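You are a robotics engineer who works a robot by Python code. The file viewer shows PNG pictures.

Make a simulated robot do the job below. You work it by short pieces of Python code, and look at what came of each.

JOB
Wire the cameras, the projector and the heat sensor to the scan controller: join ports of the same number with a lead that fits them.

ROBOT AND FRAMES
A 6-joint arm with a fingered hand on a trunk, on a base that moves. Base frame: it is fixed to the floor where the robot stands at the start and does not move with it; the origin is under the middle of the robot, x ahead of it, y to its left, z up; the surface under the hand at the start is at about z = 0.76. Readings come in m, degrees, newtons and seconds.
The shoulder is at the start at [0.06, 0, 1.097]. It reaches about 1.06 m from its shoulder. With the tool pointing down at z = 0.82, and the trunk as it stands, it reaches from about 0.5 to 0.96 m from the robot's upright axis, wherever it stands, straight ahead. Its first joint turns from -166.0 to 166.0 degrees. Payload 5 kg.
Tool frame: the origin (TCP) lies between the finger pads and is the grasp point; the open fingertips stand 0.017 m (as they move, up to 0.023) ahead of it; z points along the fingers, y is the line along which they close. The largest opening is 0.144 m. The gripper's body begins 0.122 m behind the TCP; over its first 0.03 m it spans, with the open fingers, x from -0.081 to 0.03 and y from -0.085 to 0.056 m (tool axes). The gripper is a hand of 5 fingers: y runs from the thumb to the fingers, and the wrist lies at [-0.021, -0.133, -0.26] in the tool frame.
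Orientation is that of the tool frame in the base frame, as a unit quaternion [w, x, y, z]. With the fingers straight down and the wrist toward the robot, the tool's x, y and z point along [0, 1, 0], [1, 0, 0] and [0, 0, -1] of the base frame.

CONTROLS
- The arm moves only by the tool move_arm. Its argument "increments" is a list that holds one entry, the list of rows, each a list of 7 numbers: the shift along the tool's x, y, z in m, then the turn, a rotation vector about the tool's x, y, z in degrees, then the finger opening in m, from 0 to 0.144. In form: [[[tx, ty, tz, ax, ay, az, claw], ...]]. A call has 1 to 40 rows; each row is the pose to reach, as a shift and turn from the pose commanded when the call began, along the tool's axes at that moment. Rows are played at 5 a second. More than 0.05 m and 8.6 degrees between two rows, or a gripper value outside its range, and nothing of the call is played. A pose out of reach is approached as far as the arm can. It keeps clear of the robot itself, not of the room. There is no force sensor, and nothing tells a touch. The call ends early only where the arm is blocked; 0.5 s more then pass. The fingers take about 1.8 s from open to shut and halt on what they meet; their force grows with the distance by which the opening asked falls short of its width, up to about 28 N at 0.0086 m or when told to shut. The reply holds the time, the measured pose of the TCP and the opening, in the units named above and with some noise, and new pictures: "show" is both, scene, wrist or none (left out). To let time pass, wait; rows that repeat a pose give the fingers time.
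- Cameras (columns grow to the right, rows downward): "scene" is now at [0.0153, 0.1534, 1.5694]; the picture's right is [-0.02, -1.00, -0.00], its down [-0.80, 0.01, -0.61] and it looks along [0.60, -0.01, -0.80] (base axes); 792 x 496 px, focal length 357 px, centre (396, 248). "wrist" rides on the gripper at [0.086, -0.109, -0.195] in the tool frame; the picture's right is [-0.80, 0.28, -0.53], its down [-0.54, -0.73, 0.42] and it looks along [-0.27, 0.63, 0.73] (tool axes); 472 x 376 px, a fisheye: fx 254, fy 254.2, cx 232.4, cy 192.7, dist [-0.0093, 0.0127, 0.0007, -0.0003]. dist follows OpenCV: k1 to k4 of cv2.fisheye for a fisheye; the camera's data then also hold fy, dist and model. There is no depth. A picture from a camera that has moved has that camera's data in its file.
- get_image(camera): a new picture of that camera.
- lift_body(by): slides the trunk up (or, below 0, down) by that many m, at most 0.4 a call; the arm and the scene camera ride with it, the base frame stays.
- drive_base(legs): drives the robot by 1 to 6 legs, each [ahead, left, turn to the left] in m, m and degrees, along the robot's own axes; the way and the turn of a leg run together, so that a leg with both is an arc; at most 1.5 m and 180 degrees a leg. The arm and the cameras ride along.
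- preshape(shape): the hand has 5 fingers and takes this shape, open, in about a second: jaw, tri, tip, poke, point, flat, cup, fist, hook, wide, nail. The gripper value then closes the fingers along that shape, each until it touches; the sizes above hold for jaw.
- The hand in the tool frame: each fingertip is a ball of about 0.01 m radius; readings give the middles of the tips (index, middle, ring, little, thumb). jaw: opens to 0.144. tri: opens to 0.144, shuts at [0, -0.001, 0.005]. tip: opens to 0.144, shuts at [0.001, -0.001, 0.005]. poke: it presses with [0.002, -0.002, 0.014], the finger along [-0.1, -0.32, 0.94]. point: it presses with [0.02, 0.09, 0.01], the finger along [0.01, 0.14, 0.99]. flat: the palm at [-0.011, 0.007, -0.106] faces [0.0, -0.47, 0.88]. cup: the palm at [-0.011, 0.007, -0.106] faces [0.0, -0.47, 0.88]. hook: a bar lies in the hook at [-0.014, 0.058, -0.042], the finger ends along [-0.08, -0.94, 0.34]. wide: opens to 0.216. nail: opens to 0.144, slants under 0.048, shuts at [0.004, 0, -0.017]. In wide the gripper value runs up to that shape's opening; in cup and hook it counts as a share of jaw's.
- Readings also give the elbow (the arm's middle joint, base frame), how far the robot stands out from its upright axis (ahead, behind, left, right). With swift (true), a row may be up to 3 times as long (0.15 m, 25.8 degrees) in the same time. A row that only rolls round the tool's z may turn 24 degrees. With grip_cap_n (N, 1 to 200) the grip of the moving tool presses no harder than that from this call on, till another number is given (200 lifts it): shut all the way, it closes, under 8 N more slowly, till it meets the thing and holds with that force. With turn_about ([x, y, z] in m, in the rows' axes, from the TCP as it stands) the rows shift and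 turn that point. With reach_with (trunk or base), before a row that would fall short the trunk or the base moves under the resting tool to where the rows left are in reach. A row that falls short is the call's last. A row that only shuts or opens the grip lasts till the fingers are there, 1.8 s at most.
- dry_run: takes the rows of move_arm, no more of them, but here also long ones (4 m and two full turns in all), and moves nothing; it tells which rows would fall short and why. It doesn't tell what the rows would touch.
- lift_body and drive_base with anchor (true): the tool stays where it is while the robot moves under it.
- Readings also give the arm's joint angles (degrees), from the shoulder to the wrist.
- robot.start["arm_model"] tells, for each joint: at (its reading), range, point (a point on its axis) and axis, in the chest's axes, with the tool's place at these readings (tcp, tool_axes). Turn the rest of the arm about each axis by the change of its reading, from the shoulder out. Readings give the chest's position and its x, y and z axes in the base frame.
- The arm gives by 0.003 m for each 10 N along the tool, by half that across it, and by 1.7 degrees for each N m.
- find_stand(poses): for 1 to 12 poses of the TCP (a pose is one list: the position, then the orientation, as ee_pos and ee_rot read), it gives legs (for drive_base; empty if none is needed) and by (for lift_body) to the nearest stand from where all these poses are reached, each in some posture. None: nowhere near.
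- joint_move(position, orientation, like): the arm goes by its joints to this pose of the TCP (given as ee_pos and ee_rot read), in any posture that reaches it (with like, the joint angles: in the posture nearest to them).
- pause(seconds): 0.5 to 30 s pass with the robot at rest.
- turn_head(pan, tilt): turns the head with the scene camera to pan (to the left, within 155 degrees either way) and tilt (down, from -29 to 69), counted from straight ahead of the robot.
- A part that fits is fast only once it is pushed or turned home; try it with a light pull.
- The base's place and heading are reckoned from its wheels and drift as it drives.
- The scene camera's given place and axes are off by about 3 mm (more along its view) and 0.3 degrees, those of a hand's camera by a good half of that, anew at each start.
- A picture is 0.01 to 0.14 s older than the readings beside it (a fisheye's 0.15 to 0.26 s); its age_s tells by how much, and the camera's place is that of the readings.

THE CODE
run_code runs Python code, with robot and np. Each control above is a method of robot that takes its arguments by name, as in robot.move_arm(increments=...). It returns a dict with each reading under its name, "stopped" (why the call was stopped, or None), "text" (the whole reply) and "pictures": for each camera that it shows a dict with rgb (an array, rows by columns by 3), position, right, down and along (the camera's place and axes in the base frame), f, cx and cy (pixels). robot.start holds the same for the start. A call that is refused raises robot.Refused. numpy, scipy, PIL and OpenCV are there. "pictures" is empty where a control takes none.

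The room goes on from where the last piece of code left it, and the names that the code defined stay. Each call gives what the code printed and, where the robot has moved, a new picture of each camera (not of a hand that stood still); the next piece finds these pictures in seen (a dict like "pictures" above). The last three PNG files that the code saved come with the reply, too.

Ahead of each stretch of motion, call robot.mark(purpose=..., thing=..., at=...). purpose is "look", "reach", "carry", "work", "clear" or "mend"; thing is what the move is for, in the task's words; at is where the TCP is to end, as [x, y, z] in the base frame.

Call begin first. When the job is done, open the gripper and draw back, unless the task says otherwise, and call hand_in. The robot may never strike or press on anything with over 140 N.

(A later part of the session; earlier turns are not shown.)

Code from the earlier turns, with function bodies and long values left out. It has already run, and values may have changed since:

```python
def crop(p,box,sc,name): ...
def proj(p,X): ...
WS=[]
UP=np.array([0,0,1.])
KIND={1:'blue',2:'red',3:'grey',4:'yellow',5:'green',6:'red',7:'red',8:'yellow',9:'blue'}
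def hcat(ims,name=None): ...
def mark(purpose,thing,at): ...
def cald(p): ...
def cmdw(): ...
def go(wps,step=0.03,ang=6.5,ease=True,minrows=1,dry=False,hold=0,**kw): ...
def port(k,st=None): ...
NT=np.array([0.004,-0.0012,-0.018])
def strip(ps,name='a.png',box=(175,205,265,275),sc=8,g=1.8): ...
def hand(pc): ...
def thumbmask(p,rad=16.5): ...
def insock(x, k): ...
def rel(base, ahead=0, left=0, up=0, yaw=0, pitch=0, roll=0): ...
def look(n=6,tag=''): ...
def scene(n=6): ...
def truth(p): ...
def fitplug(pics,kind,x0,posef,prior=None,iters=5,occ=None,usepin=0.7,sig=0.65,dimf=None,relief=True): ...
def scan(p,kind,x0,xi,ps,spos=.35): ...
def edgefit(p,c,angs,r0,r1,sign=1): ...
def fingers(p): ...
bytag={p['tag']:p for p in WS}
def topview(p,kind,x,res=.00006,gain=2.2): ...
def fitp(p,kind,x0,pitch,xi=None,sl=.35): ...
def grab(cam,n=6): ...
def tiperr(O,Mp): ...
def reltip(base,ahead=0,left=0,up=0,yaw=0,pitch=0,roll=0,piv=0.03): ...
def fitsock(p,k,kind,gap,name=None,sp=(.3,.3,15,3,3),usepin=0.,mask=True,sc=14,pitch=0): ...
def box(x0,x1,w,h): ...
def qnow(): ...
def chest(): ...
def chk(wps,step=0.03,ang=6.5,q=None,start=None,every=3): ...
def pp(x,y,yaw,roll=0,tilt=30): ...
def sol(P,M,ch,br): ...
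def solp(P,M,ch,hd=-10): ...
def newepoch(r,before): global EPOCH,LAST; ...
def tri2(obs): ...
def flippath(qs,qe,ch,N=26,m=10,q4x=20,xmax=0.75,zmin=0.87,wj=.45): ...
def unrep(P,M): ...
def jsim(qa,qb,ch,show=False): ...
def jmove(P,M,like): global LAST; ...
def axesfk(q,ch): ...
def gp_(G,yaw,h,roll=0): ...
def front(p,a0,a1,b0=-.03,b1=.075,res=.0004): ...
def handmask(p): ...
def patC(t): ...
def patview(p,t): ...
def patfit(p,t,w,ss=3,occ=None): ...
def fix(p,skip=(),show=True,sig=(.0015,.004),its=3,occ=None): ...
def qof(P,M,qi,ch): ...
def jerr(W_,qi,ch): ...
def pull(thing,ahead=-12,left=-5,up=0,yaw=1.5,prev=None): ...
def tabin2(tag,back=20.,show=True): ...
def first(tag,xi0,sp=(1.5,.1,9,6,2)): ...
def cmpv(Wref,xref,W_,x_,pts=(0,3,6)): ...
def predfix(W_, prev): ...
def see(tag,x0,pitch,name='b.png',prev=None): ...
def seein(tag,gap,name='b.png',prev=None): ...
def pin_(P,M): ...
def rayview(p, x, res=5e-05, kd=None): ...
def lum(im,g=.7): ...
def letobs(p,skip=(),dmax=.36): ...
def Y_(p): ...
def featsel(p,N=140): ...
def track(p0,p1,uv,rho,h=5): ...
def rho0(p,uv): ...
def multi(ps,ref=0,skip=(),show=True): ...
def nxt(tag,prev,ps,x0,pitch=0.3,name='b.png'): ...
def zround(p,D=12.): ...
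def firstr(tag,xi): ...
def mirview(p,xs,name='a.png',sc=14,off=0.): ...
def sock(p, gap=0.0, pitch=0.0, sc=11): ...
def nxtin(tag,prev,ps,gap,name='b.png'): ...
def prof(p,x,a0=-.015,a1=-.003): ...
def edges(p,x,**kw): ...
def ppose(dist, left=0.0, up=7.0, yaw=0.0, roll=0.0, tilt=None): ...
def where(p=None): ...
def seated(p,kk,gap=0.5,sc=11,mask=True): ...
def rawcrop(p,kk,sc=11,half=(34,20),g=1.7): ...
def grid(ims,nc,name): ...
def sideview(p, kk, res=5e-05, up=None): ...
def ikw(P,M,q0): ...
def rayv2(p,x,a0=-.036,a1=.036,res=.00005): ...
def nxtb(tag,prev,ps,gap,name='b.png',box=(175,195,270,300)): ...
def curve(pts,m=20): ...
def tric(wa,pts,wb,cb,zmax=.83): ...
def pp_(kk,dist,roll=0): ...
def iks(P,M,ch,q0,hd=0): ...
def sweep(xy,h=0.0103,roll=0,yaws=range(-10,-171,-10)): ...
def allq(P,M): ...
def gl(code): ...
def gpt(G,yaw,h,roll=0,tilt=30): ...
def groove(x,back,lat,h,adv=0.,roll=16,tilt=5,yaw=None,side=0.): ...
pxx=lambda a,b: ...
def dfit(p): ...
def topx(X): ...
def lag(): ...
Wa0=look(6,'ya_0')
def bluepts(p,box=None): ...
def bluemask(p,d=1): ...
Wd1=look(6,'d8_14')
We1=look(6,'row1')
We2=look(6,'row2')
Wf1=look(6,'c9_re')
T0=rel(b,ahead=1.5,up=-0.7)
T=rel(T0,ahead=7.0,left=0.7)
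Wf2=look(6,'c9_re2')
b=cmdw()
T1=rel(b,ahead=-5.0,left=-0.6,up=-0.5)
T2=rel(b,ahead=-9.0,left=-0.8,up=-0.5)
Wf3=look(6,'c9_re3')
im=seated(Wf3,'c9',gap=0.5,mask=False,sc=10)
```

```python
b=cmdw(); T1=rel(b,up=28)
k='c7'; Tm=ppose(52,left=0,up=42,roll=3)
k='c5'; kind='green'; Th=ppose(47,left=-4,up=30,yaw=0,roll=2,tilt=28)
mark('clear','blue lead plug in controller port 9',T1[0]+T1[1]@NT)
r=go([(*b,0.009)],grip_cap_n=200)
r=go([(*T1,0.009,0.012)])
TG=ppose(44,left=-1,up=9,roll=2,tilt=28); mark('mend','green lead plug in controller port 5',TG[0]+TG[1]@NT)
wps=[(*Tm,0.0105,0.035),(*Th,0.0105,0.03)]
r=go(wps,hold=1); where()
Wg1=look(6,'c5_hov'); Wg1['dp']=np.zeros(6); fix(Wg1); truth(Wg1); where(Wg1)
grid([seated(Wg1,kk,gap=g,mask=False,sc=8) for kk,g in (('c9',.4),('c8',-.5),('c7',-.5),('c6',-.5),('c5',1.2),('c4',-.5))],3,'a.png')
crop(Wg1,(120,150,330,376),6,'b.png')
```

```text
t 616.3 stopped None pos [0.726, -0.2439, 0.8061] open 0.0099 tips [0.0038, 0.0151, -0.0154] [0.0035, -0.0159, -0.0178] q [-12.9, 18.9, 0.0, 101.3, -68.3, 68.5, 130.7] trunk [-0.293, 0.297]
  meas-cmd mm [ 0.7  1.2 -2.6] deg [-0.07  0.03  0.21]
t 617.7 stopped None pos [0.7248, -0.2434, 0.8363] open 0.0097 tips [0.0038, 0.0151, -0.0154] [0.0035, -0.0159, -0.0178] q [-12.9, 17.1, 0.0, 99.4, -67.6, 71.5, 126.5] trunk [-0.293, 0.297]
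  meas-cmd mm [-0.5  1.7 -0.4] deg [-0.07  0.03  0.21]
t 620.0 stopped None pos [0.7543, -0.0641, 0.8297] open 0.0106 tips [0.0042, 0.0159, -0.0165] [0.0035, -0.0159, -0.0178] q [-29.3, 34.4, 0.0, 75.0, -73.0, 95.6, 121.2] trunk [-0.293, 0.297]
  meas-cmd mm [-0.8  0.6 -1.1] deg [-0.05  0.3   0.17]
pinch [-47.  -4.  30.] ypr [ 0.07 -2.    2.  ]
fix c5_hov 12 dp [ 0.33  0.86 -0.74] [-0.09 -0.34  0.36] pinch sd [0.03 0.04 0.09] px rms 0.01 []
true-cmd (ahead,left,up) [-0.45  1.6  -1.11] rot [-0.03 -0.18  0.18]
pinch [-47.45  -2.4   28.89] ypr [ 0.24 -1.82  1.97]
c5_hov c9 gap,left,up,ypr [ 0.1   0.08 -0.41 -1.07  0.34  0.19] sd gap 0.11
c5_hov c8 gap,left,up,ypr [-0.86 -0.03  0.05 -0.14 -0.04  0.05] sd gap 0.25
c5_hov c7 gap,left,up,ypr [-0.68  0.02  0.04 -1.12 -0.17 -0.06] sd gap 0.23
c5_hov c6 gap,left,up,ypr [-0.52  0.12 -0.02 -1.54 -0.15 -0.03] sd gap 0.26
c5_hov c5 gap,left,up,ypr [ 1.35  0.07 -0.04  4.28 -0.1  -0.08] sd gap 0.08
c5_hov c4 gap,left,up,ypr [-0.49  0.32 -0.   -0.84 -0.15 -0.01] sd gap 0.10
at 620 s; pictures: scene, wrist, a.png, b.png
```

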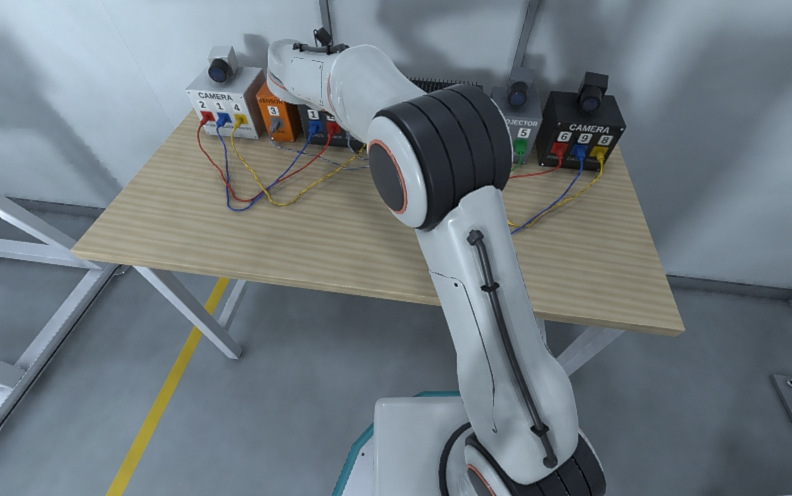

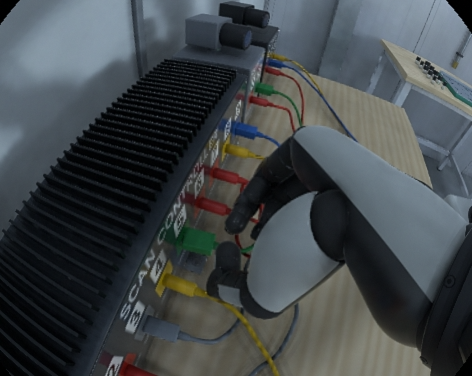

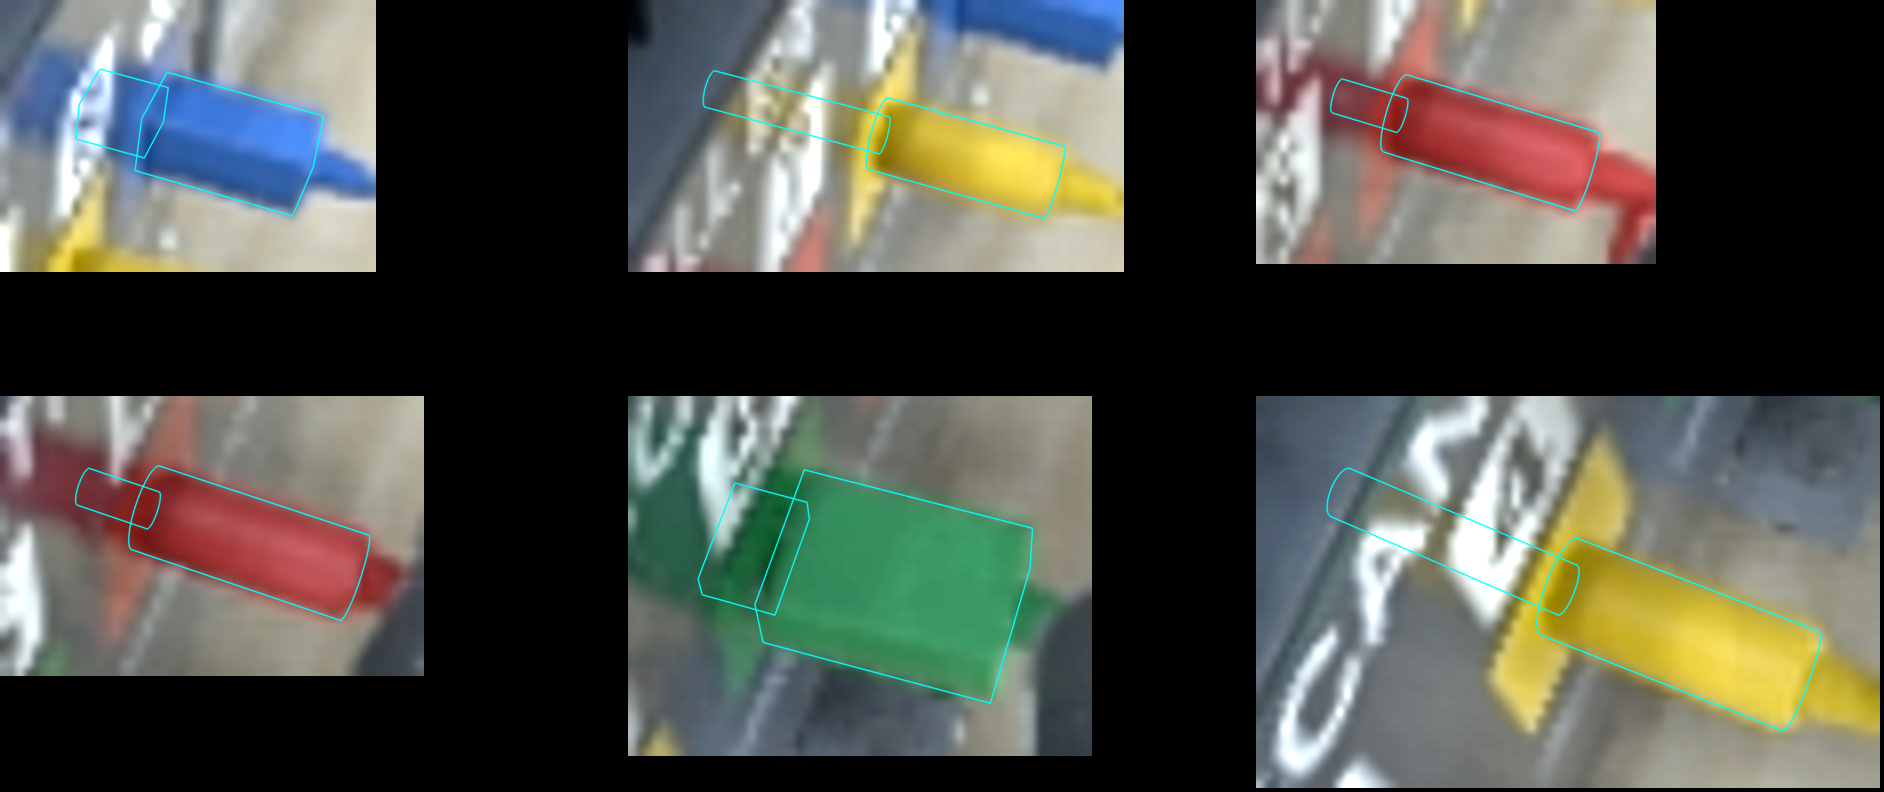

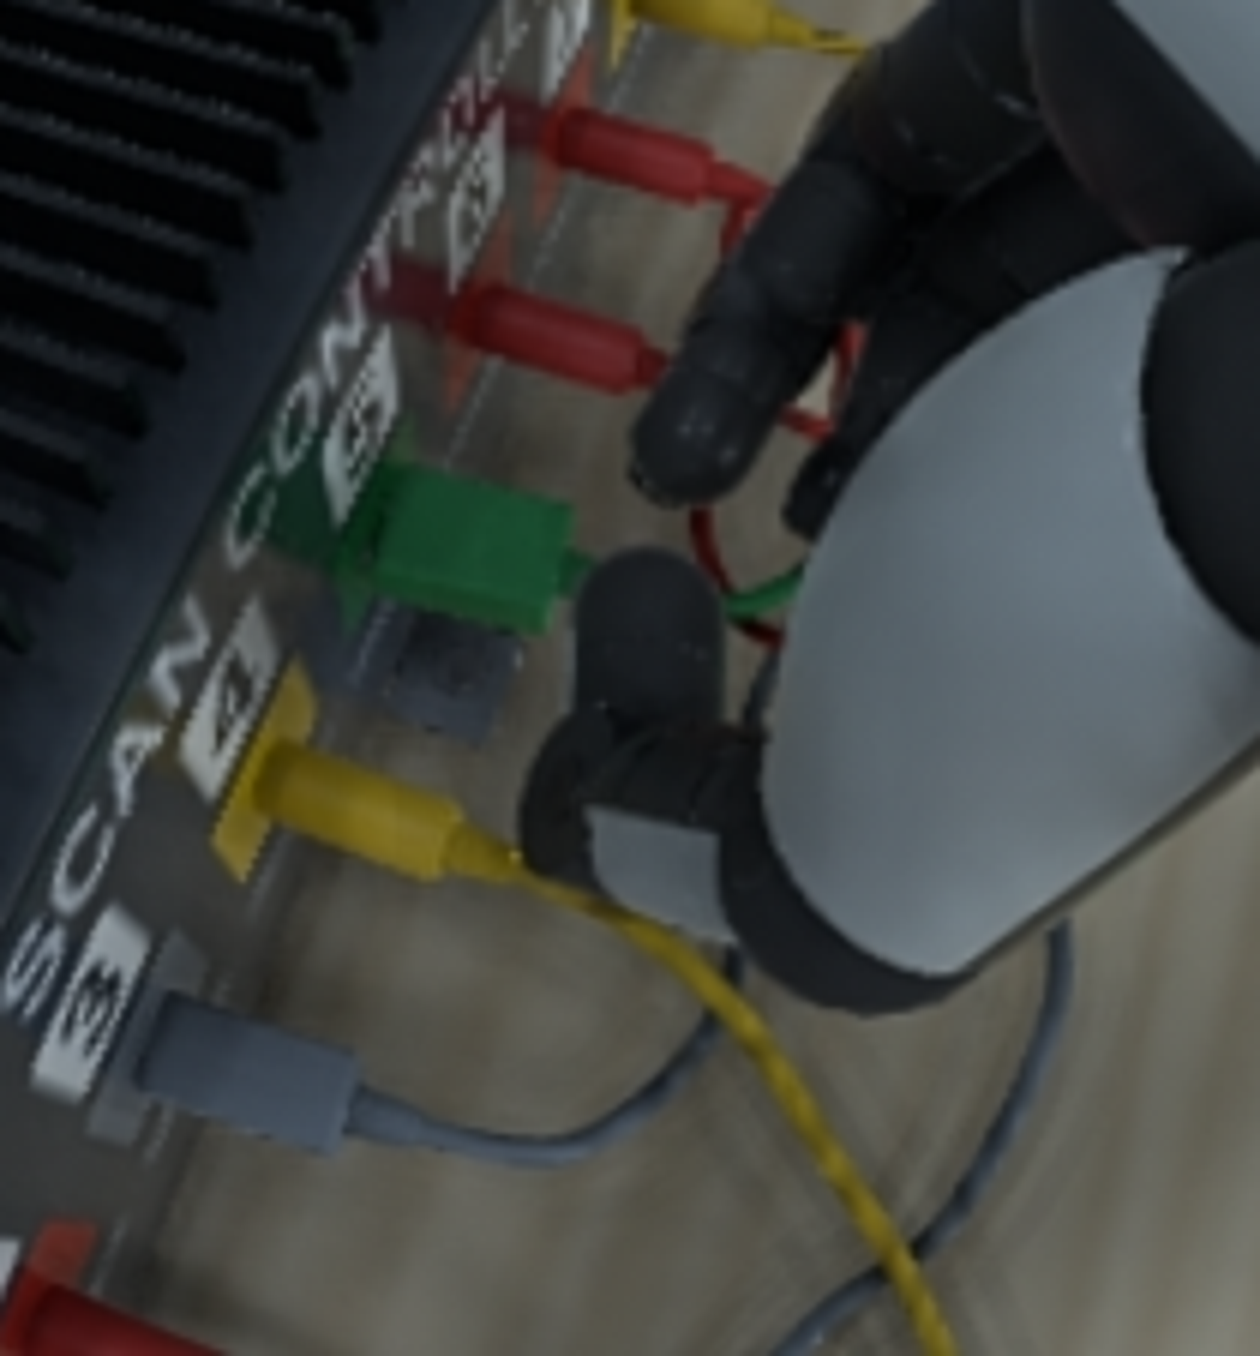

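```python
T=ppose(44.0,left=-5.0,up=9.0,yaw=2.0,roll=1,tilt=29)
r=go([(*T,0.0105)],step=0.008,hold=1); where()
Wg2=look(6,'c5_re'); Wg2['dp']=np.zeros(6); fix(Wg2); truth(Wg2); where(Wg2)
im=seated(Wg2,'c5',gap=1.3,mask=False,sc=10); seated(Wg2,'c6',gap=-.5,mask=False)
hcat([np.array(strip([Wg2],None,box=(160,180,280,310),sc=7)),im],'b.png');
```

```text
t 621.2 stopped None pos [0.7568, -0.0642, 0.8098] open 0.0106 tips [0.0042, 0.0159, -0.0165] [0.0035, -0.0159, -0.0178] q [-29.5, 34.4, 0.0, 78.5, -73.1, 90.7, 125.1] trunk [-0.293, 0.297]
  meas-cmd mm [-1.4  2.2 -0.1] deg [0.08 0.15 0.43]
pinch [-44.  -5.   9.] ypr [ 2.02 -1.    1.  ]
fix c5_re 12 dp [-1.73 -1.21 -0.76] [-0.15  0.18  0.37] pinch sd [0.04 0.04 0.07] px rms 0.01 []
true-cmd (ahead,left,up) [-1.86  1.46 -0.75] rot [ 0.15  0.27 -0.14]
pinch [-45.86  -3.54   8.25] ypr [ 1.88 -1.26  1.16]
c5_re c5 gap,left,up,ypr [ 1.47 -0.03 -0.01  4.44 -0.13  0.34] sd gap 0.07
c5_re c6 gap,left,up,ypr [-0.52  0.1  -0.   -2.14 -0.22  0.14] sd gap 0.22
at 621 s; pictures: scene, wrist, b.png
```

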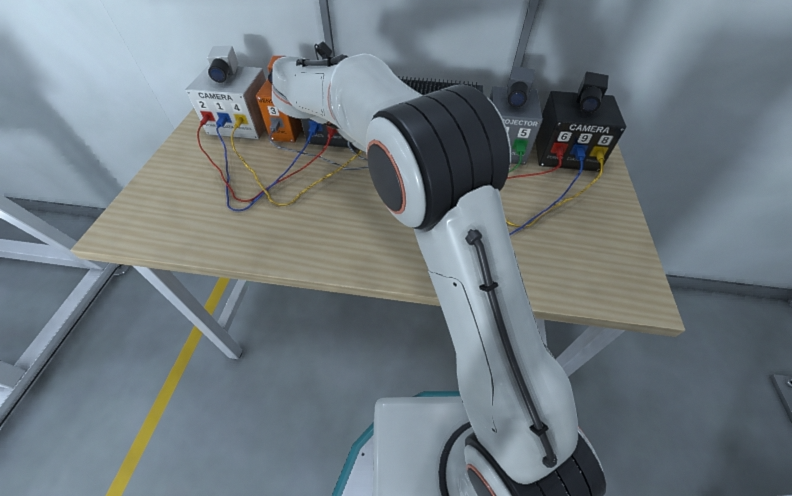

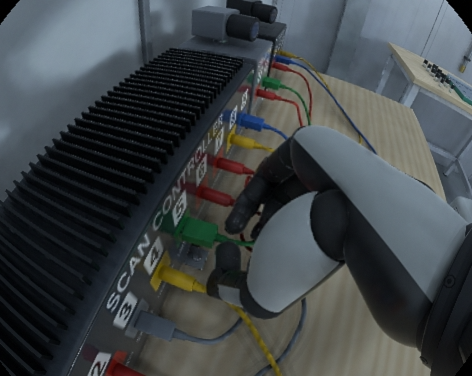

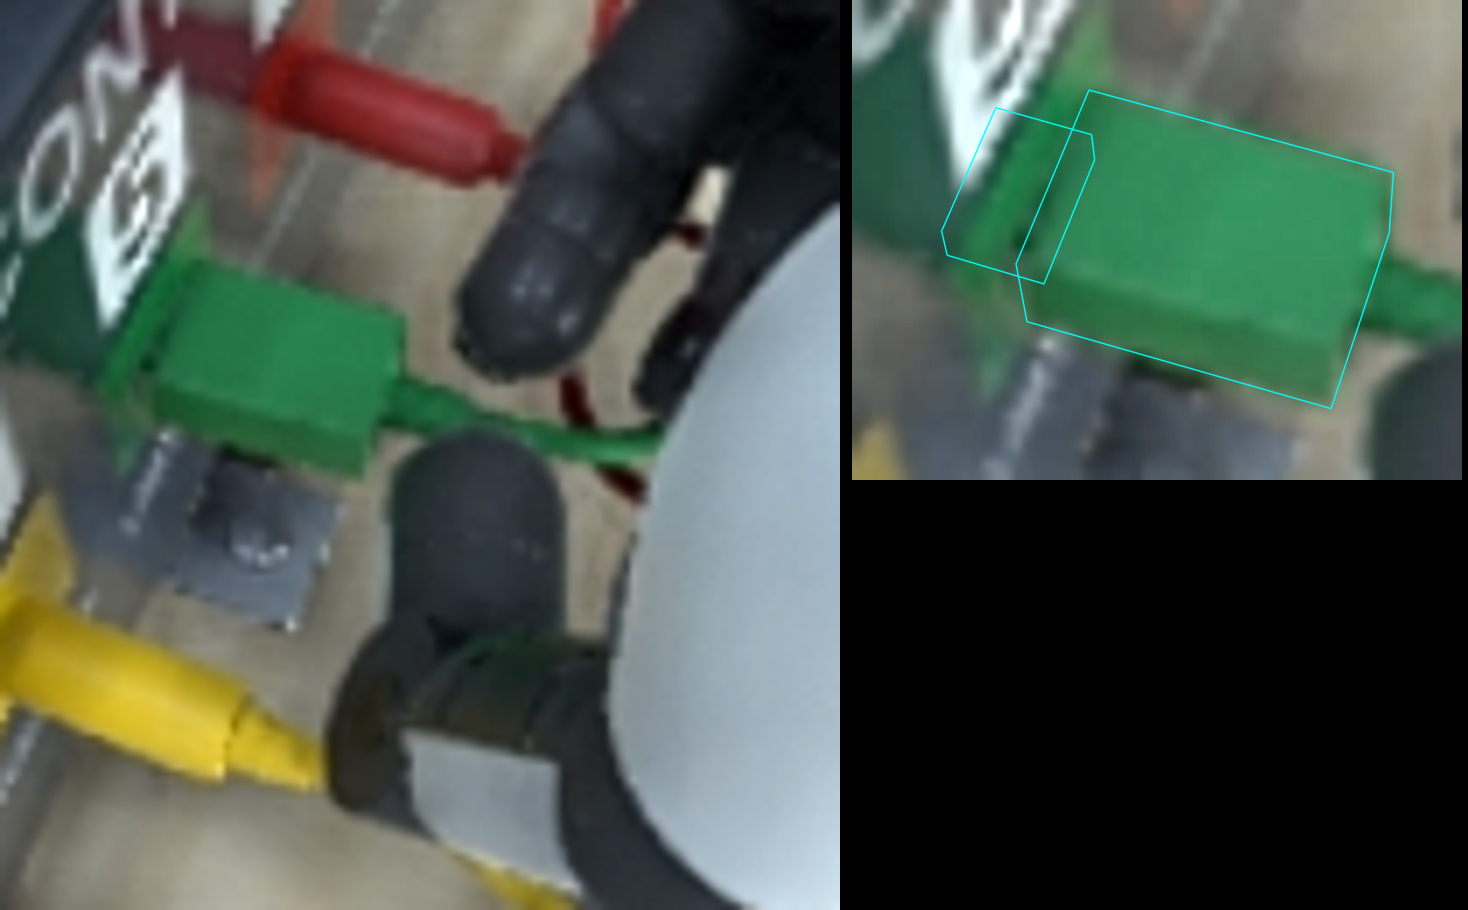

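```python
b=cmdw(); T0=rel(b,ahead=2.5,up=-0.4)
r=go([(*T0,0.0)],grip_cap_n=13)
T1=rel(T0,ahead=2.5,left=2.2,yaw=-1.5); T=rel(T0,ahead=6.5,left=2.3,yaw=-2)
mark('work','green lead plug into controller port 5',T[0]+T[1]@NT)
r=go([(*T1,0.0),(*T,0.0)],step=0.0025,hold=1); where(); print('lag',lag())
Wg3=look(6,'c5_re2'); Wg3['dp']=np.zeros(6); fix(Wg3); truth(Wg3); where(Wg3)
im=seated(Wg3,'c5',gap=0.,mask=False,sc=10); seated(Wg3,'c6',gap=-.5,mask=False); seated(Wg3,'c4',gap=-.5,mask=False)
hcat([np.array(strip([Wg2,Wg3],None,box=(160,185,270,300),sc=6)),im],'b.png');
```

```text
t 621.9 stopped None pos [0.7584, -0.0661, 0.8084] open 0.0 tips [0.0048, 0.0098, -0.0154] [0.003, -0.0114, -0.0184] q [-29.3, 34.6, 0.0, 78.2, -73.1, 90.7, 124.9] trunk [-0.293, 0.297]
  meas-cmd mm [-2.3  0.8 -1.1] deg [0.11 0.26 0.32]
t 623.4 stopped None pos [0.76, -0.0629, 0.8078] open 0.0 tips [0.0056, 0.0098, -0.0165] [0.0023, -0.0113, -0.0186] q [-29.5, 36.5, 0.0, 75.3, -73.6, 93.5, 124.7] trunk [-0.293, 0.297]
  meas-cmd mm [-7.4  3.  -1.7] deg [0.09 0.   0.06]
pinch [-35.   -2.7   8.6] ypr [ 0.02 -1.    1.  ]
lag -7.8291430326327545
fix c5_re2 12 dp [-1.92 -0.43  0.55] [-0.01  0.1   0.09] pinch sd [0.04 0.04 0.07] px rms 0.00 []
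true-cmd (ahead,left,up) [-6.8   1.54 -1.51] rot [0.19 0.15 0.06]
pinch [-41.8   -1.16   7.09] ypr [ 0.08 -1.15  1.19]
c5_re2 c5 gap,left,up,ypr [ 1.2   0.15 -0.1  -0.73  0.1   0.11] sd gap 0.11
c5_re2 c6 gap,left,up,ypr [-0.93  0.11  0.   -2.45 -0.22  0.12] sd gap 0.23
c5_re2 c4 gap,left,up,ypr [-0.65  0.48  0.02 -0.97 -0.28 -0.12] sd gap 0.11
at 623 s; pictures: scene, wrist, b.png
```

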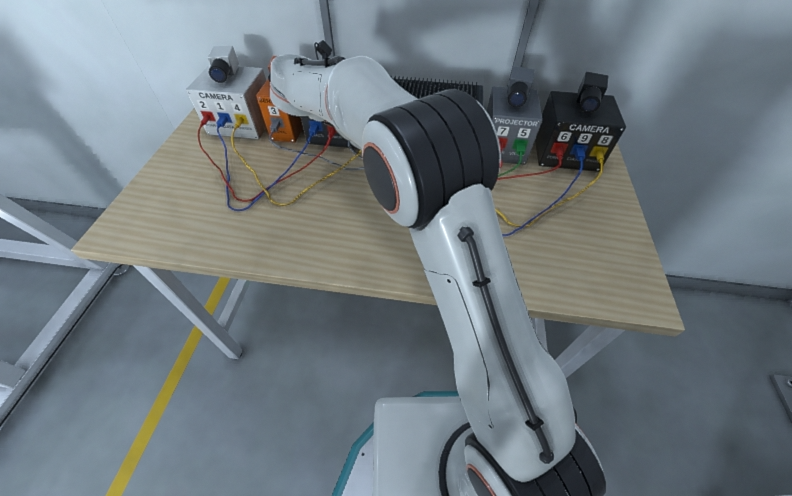

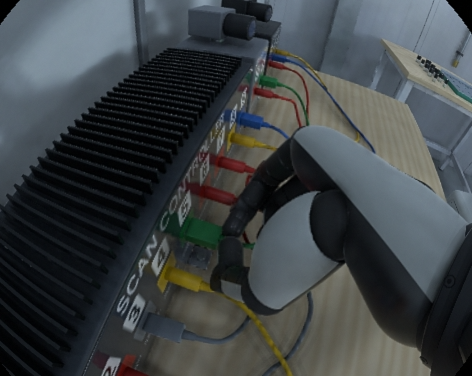

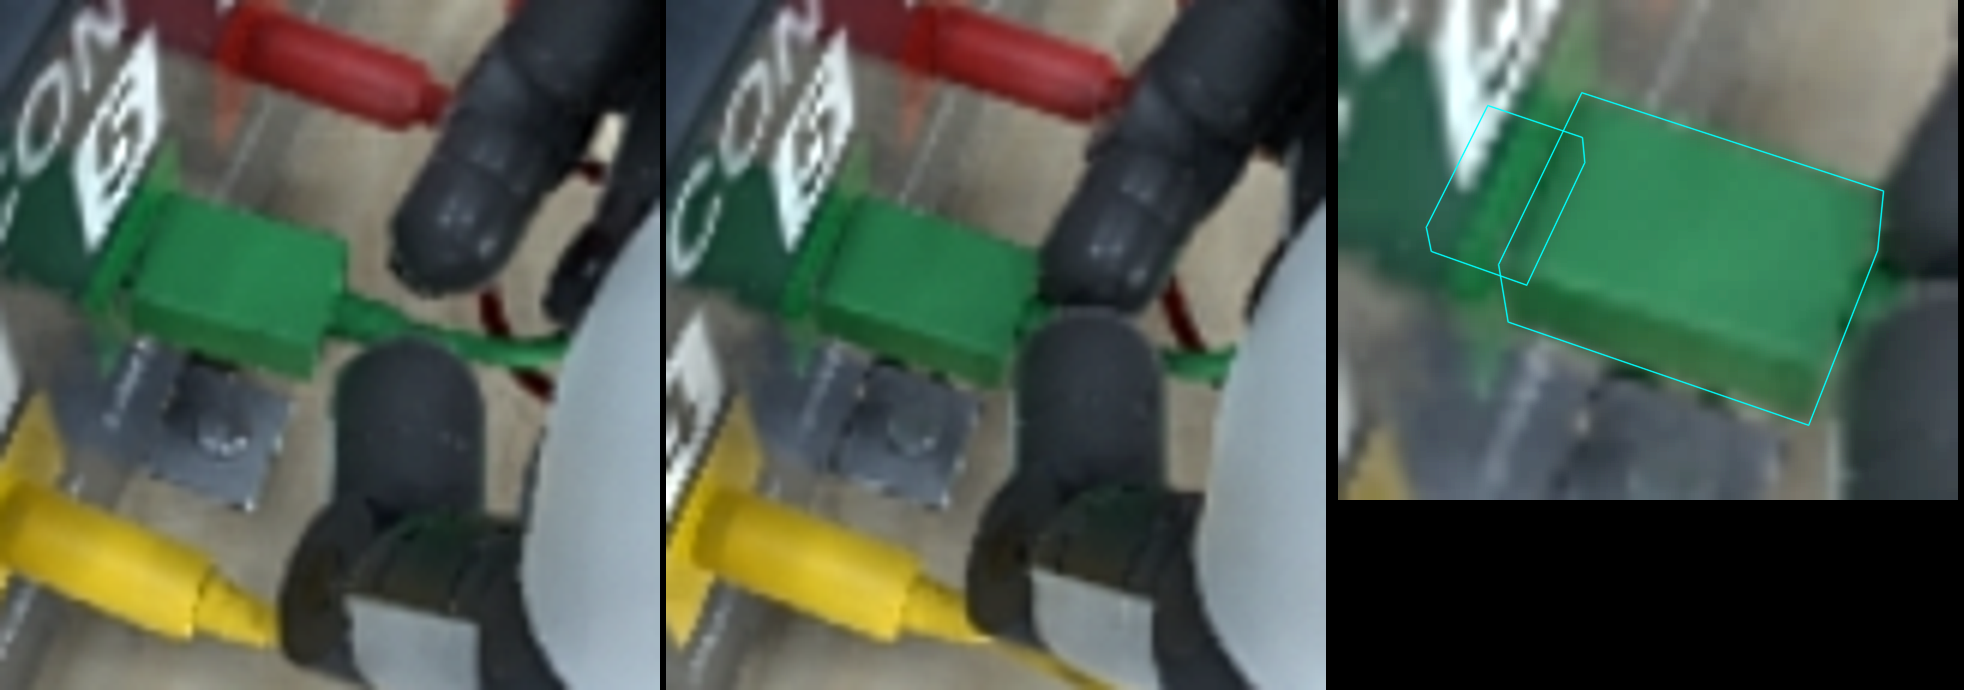

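```python
def near(kk,rad=0.05,lat=0.012):
    out=[]
    for p in WS:
        try:
            P,M=hand(cald(p))
        except Exception as e: continue
        C,n_=port(kk); d=P+M@NT-C
        if np.linalg.norm(d)<rad and abs(d@np.cross(UP,n_))<lat: out.append(p)
    return out
for kk in ('c5','d5'):
    k=kk
    for p in near(kk,0.035):
        print(kk,p['tag'],p['ep'],end=' '); 
        try: truth(p); where(p)
        except Exception as e: print(e)
k='c5'
ps=near('c5',0.035)[-2:]+[p for p in WS if p['tag'] in ('Wx3','c7_15','c8_14')]
ims=[]
for p in ps+[Wg2,Wg3]:
    try: ims.append(sideview(p,'c5',res=.00007))
    except Exception as e: print(e)
ims.append(sideview(We2,'d5',res=.00007))
grid(ims,3,'a.png')
```

```text
c5 c5_2 3 true-cmd (ahead,left,up) [ 0.38 -0.05 -1.59] rot [ 0.31  0.03 -0.19]
pinch [-32.51  -0.39   5.88] ypr [ 4.33 -2.32 -0.45]
c5 c5_1 3 true-cmd (ahead,left,up) [ 0.61 -0.27 -1.09] rot [ 0.05 -0.01 -0.19]
pinch [-30.48  -0.71   7.58] ypr [ 4.33 -2.3  -0.71]
c5 c5_in 3 true-cmd (ahead,left,up) [-2.33 -1.74  0.11] rot [ 0.17 -0.04 -0.21]
pinch [-25.41  -1.19   8.78] ypr [ 3.51 -2.26 -0.6 ]
c5 c5_in2 3 true-cmd (ahead,left,up) [-4.76 -3.53  0.13] rot [ 0.21  0.04 -0.07]
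pinch [-20.35   1.02   7.8 ] ypr [ 0.66 -2.35 -0.55]
c5 c5_home 3 true-cmd (ahead,left,up) [-7.4  -4.7  -0.48] rot [-0.2  -0.18 -0.62]
pinch [-18.48   0.85   7.19] ypr [-0.42 -2.13 -0.97]
c5 c5_pull 3 true-cmd (ahead,left,up) [ 2.51  0.51 -0.29] rot [ 0.44  0.02 -0.24]
pinch [-21.07   0.57   7.68] ypr [ 1.49 -2.32 -0.32]
d5 d5_3 3 true-cmd (ahead,left,up) [ 0.53 -0.06  0.2 ] rot [ 0.2  -0.42  0.11]
pinch [-30.13  -1.59   7.48] ypr [ 5.84 -0.07 -0.1 ]
d5 d5_in 3 true-cmd (ahead,left,up) [-2.31 -2.29  3.  ] rot [ 0.29 -0.02  0.11]
pinch [-22.96  -1.42  10.28] ypr [ 4.35 -0.46  0.04]
d5 d5_in2 3 true-cmd (ahead,left,up) [-4.05 -3.94  3.9 ] rot [ 0.11 -0.26  0.03]
pinch [-17.21   0.92   7.38] ypr [ 1.27 -0.24 -0.15]
d5 d5_home 3 true-cmd (ahead,left,up) [-7.28 -5.09  4.95] rot [ 0.33 -0.25 -0.16]
pinch [-16.93   1.07   7.23] ypr [ 1.07 -0.25  0.07]
d5 d5_pull 3 true-cmd (ahead,left,up) [2.64 0.2  0.15] rot [ 0.09  0.18 -0.14]
pinch [-18.51   0.37   7.93] ypr [ 2.6  -0.68 -0.15]
at 623 s; pictures: a.png
```

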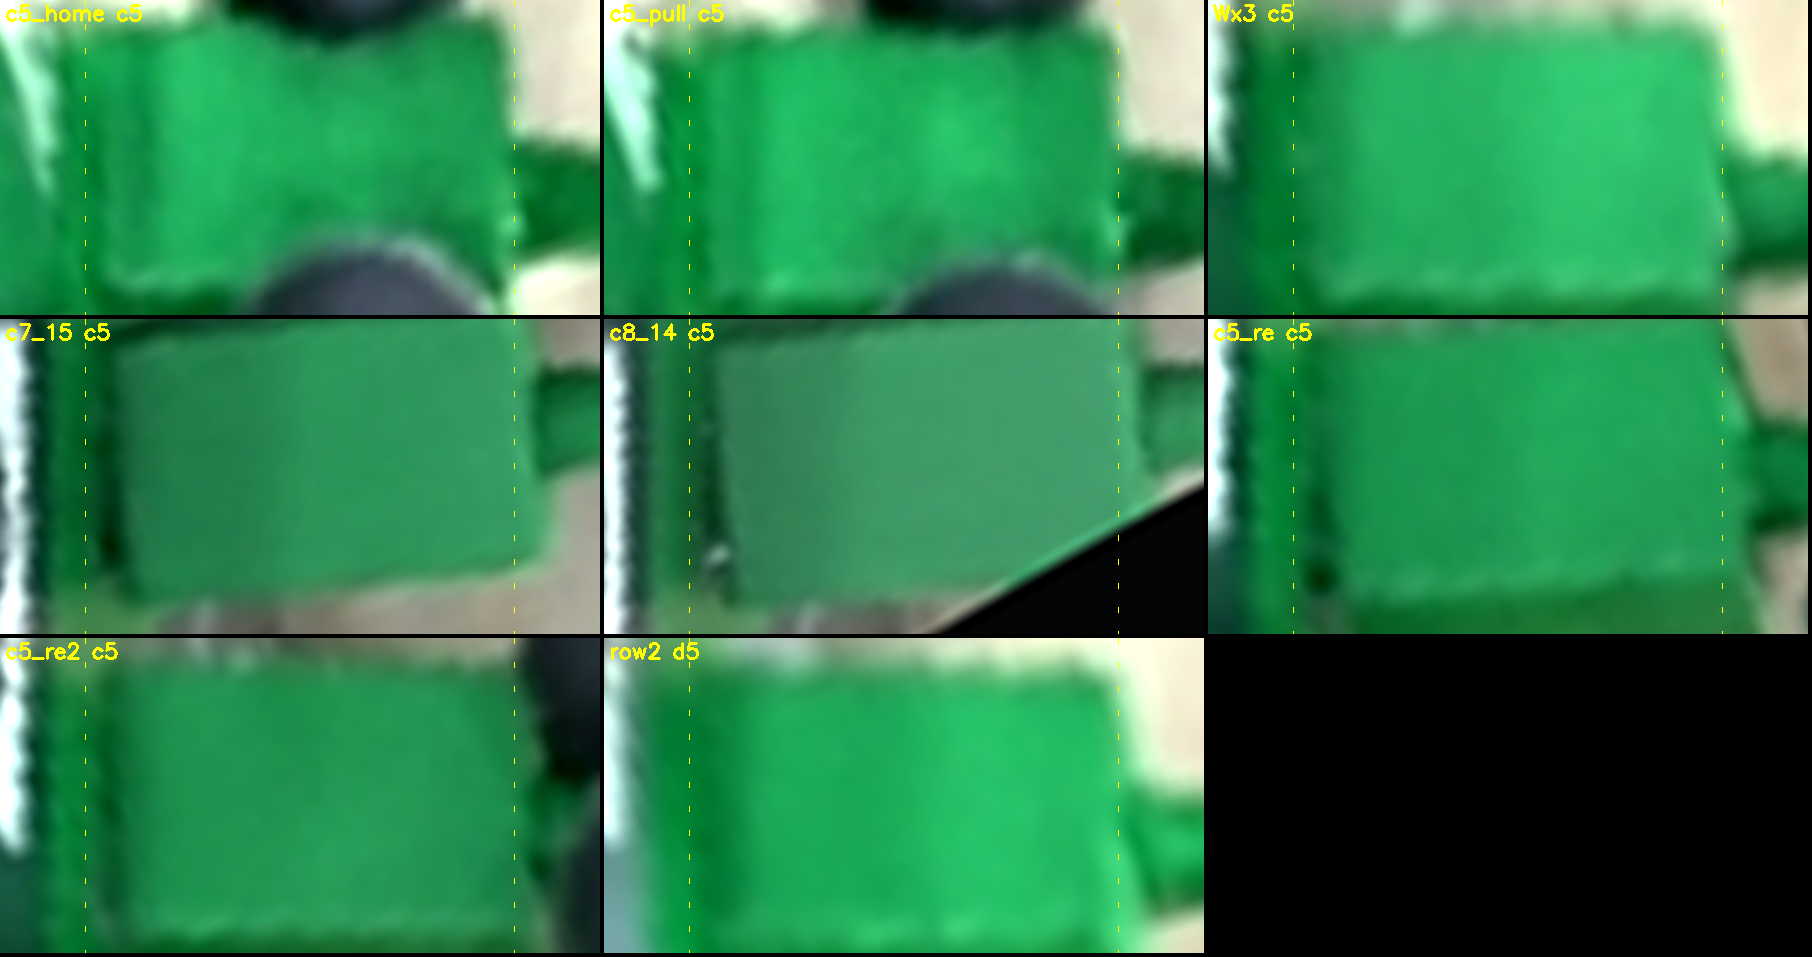

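```python
T=rel(cmdw(),ahead=2.5,up=-0.8,left=-0.3)
r=go([(*T,0.0)],step=0.0013,hold=1); where(); print('lag',lag())
Wg4=look(6,'c5_re3'); Wg4['dp']=np.zeros(6); fix(Wg4); truth(Wg4); where(Wg4)
im=seated(Wg4,'c5',gap=0.,mask=False,sc=10)
hcat([np.array(strip([Wg3,Wg4],None,box=(160,185,270,300),sc=6)),im],'b.png'); grid([sideview(p,'c5',res=.00007) for p in (Wg3,Wg4)],2,'a.png')
```

```text
t 624.7 stopped None pos [0.7602, -0.0627, 0.8076] open 0.0 tips [0.0056, 0.0098, -0.0165] [0.0023, -0.0113, -0.0186] q [-29.5, 36.7, 0.0, 75.1, -73.6, 93.6, 124.7] trunk [-0.293, 0.297]
  meas-cmd mm [-9.6  4.  -1.1] deg [ 0.34 -0.02  0.  ]
pinch [-32.5  -3.    7.8] ypr [ 0.02 -1.    1.  ]
lag -10.164582775662566
fix c5_re3 12 dp [-1.86 -0.46  0.76] [-0.07  0.14  0.11] pinch sd [0.04 0.04 0.08] px rms 0.01 []
true-cmd (ahead,left,up) [-9.37  2.05 -1.09] rot [ 0.28  0.14 -0.13]
pinch [-41.87  -0.95   6.71] ypr [-0.1  -1.14  1.28]
c5_re3 c5 gap,left,up,ypr [ 0.82  0.36 -0.13 -0.7   0.26 -0.03] sd gap 0.11
at 625 s; pictures: scene, wrist, b.png, a.png
```

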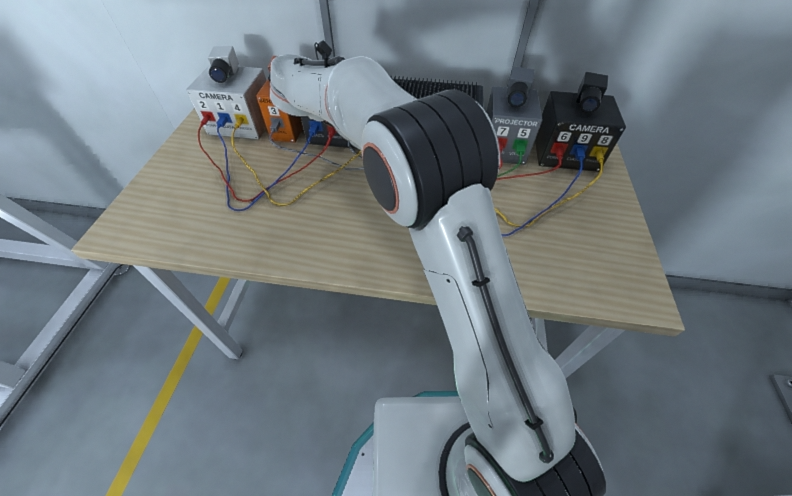

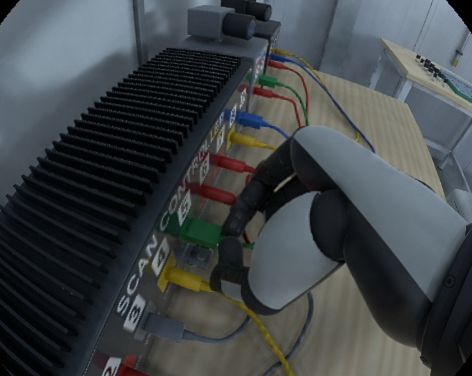

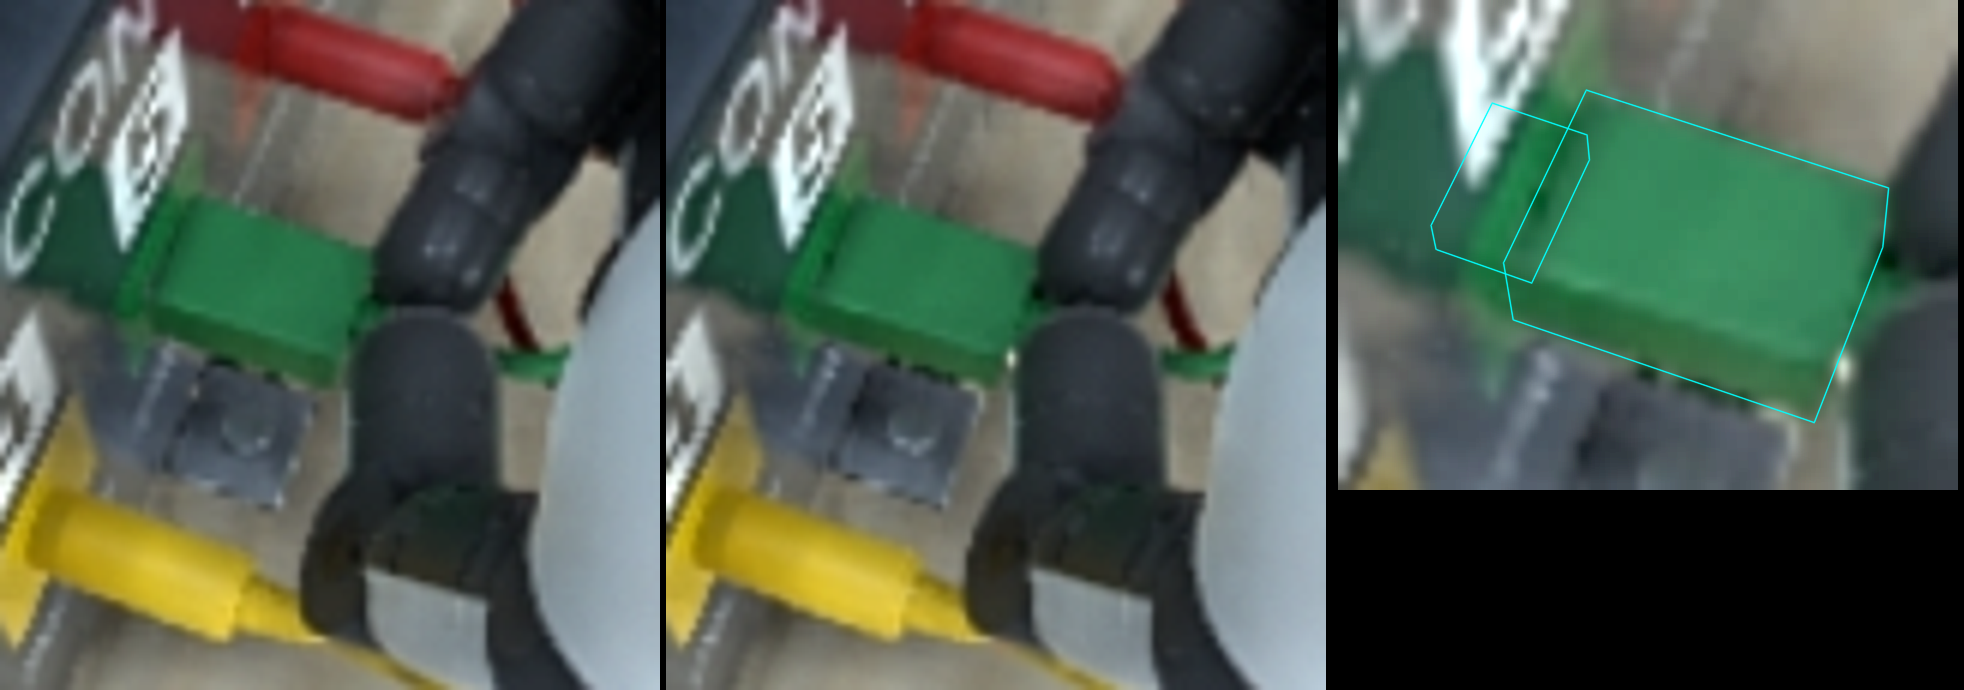

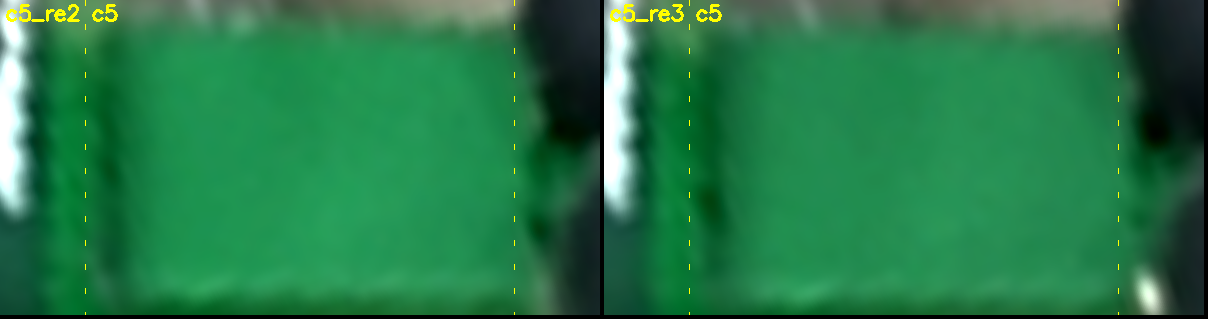

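```python
T=rel(cmdw(),ahead=-7.0,up=0.8,left=0.6)
r=go([(*T,0.0)],step=0.004,hold=1); where(); print('lag',lag())
Wg5=look(6,'c5_re4'); Wg5['dp']=np.zeros(6); fix(Wg5); truth(Wg5); where(Wg5)
def seat2(ps,kk,gap=1.,x0=None):
    kd=KIND[int(kk[1])]; C,n_=port(kk); U,V=np.meshgrid(np.arange(472),np.arange(376)); l=np.cross(UP,n_); ws=[cald(p) for p in ps]; occ=[]
    for p,w in zip(ps,ws):
        a,b=proj(w,np.array([C+l*.01-n_*.004+UP*.005,C-l*.01-n_*.004+UP*.005])); t=(b-a)/np.linalg.norm(b-a); nn=np.array([t[1],-t[0]]); nn*=np.sign((proj(w,C+n_*.02)-a)@nn)
        occ.append((((U-a[0])*nn[0]+(V-a[1])*nn[1])>-1)|thumbmask(p))
    x,sd,rms=fitplug(ws,kd,x0 or [gap,0,0,0,0,0],lambda x,i:insock(x,kk),prior=lambda x:x[1:]/np.array((.5,.5,15,15,4))*2.5,iters=10,occ=occ,usepin=0.)
    print([p['tag'] for p in ps],kk,x.round(2),'sd',sd.round(2),'rms %.2f'%rms); return x
x=seat2([bytag['c7_15'],bytag['c7_pull'],Wg1,Wg2],'c5',x0=[1.3,0,0,5,0,0])
x=seat2([bytag['y_0'],Wg1,Wg2],'c5',x0=[1.3,0,0,5,0,0])
for p in (Wg3,Wg4,Wg5): seat2([p],'c5')
x=seat2([Wd1,We1,We2],'d9'); x=seat2([Wf1,We2,Wa0],'c9')
grid([sideview(p,'c5',res=.00007) for p in (Wg3,Wg4,Wg5)]+[rawcrop(p,'c5',sc=8) for p in (Wg3,Wg4,Wg5)],3,'a.png')
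```

```text
t 625.6 stopped None pos [0.7599, -0.0626, 0.8083] open 0.0 tips [0.006, 0.009, -0.0152] [0.0031, -0.0116, -0.0186] q [-29.6, 36.3, 0.0, 75.6, -73.7, 93.5, 124.8] trunk [-0.293, 0.297]
  meas-cmd mm [-3.1  2.2 -1.2] deg [0.06 0.01 0.17]
pinch [-39.5  -2.4   8.6] ypr [ 0.02 -1.    1.  ]
lag -3.480933662237628
fix c5_re4 12 dp [-1.55 -0.52  0.72] [-0.05  0.07  0.15] pinch sd [0.04 0.04 0.08] px rms 0.01 []
true-cmd (ahead,left,up) [-2.72  1.47 -1.17] rot [0.22 0.04 0.05]
pinch [-42.22  -0.93   7.43] ypr [ 0.08 -1.04  1.22]
['c7_15', 'c7_pull', 'c5_hov', 'c5_re'] c5 [ 1.47 -0.12 -0.48  5.47  1.58 -3.86] sd [0.04 0.04 0.12 0.12 0.33 0.33] rms 0.39
['y_0', 'c5_hov', 'c5_re'] c5 [ 1.43 -0.03 -0.29  5.28  1.07  0.48] sd [0.05 0.07 0.16 0.19 0.44 0.52] rms 0.37
['c5_re2'] c5 [ 1.17  0.18 -0.18 -0.27  0.66  0.41] sd [0.13 0.13 0.22 0.62 1.11 0.57] rms 0.37
['c5_re3'] c5 [ 0.72  0.39 -0.2   0.48  2.16 -0.07] sd [0.12 0.15 0.25 0.73 1.32 0.59] rms 0.42
['c5_re4'] c5 [ 0.87  0.27 -0.19 -0.9  -0.39  0.07] sd [0.13 0.14 0.23 0.57 1.01 0.61] rms 0.38
['d8_14', 'row1', 'row2'] d9 [ 0.18  0.92 -0.35  0.27  1.29  3.11] sd [0.05 0.05 0.12 0.15 0.33 0.25] rms 0.51
['c9_re', 'row2', 'ya_0'] c9 [ 2.02  0.3  -0.08  2.72  1.25 -1.56] sd [0.04 0.06 0.12 0.14 0.31 0.28] rms 0.47
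at 626 s; pictures: scene, wrist, a.png
```

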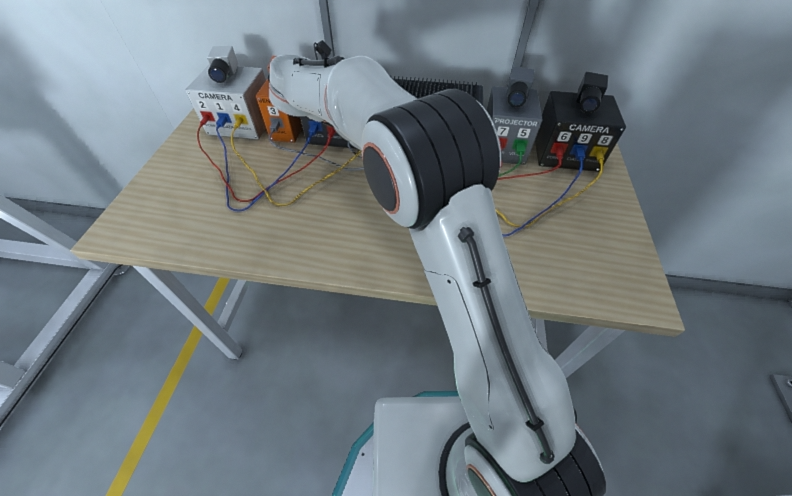

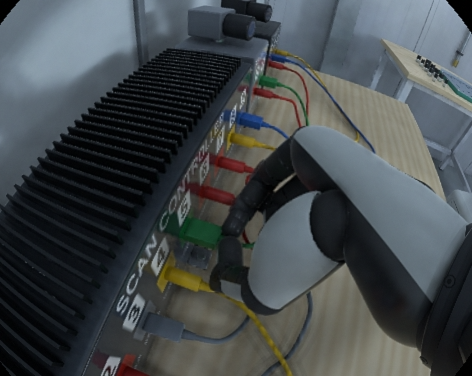

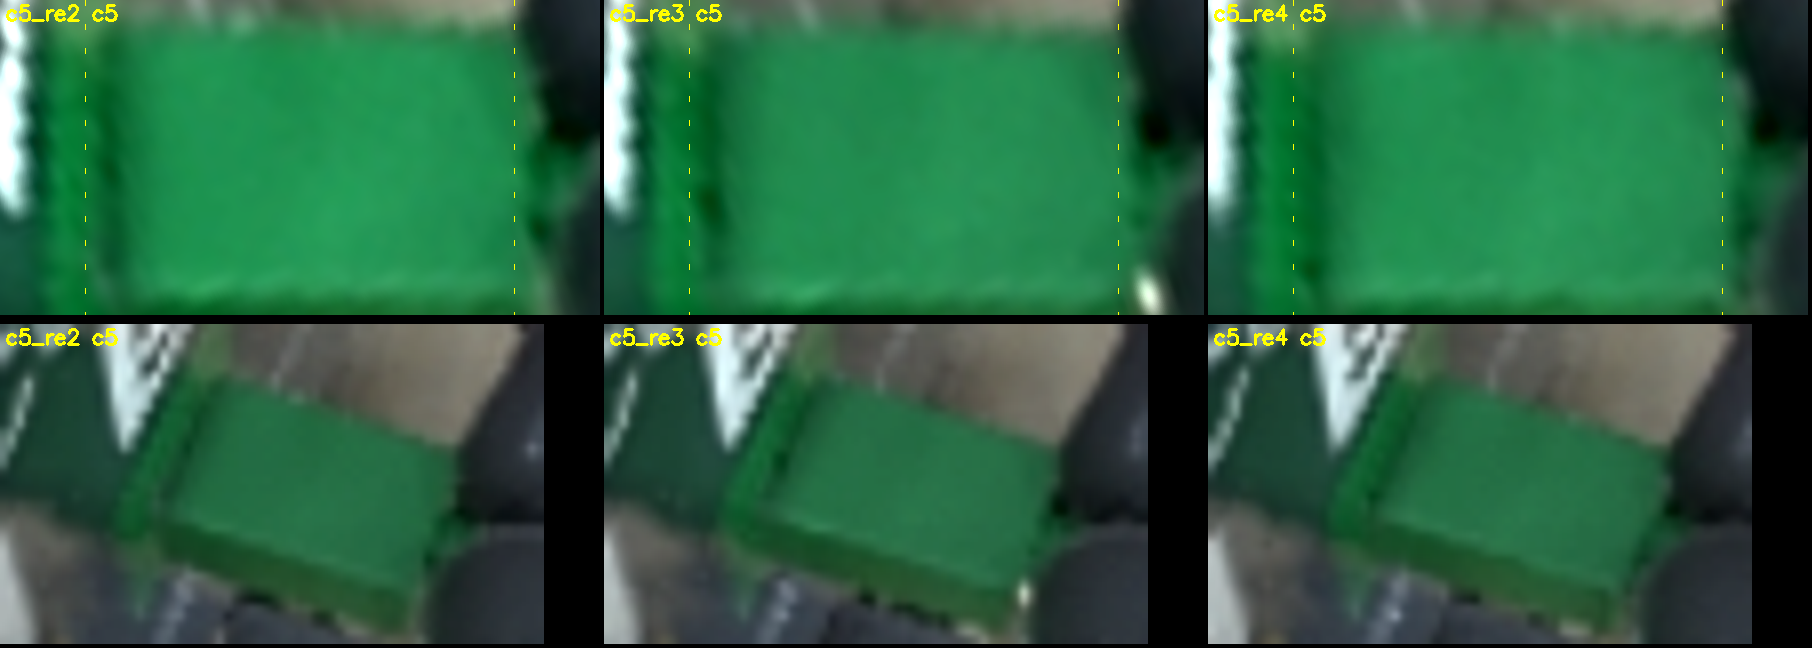

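```python
b=cmdw(); T1=rel(b,ahead=0.0,up=2.4,left=0.1); T=rel(b,ahead=5.0,up=2.4,left=-0.5)
r=go([(*T1,0.0),(*T,0.0)],step=0.0025,hold=1); where(); print('lag',lag())
Wg6=look(6,'c5_re5'); Wg6['dp']=np.zeros(6); fix(Wg6); truth(Wg6); where(Wg6)
im=seated(Wg6,'c5',gap=0.,mask=False,sc=10); seat2([Wg6],'c5',gap=0.)
grid([sideview(p,'c5',res=.00007) for p in (Wg3,Wg5,Wg6)]+[rawcrop(p,'c5',sc=8) for p in (Wg3,Wg5,Wg6)],3,'a.png')
```

```text
t 626.9 stopped None pos [0.7597, -0.0606, 0.8102] open 0.0 tips [0.006, 0.009, -0.0152] [0.0017, -0.0111, -0.0176] q [-29.5, 36.5, 0.0, 74.9, -73.7, 94.1, 124.1] trunk [-0.293, 0.297]
  meas-cmd mm [-8.2  5.6 -1.7] deg [0.11 0.25 0.06]
pinch [-34.5  -2.9  11. ] ypr [ 0.02 -1.    1.  ]
lag -9.017808162099456
fix c5_re5 12 dp [-1.11 -0.1   0.18] [-0.03  0.19  0.18] pinch sd [0.04 0.04 0.08] px rms 0.00 []
true-cmd (ahead,left,up) [-7.47  2.   -1.93] rot [ 0.11  0.28 -0.09]
pinch [-41.97  -0.9    9.07] ypr [-0.07 -1.28  1.11]
c5_re5 c5 gap,left,up,ypr [ 0.39  0.13 -0.08  0.65  0.04 -0.12] sd gap 0.10
['c5_re5'] c5 [ 0.33  0.16 -0.12  1.13  0.64 -0.41] sd [0.13 0.13 0.2  0.68 1.23 0.6 ] rms 0.33
at 627 s; pictures: scene, wrist, a.png
```

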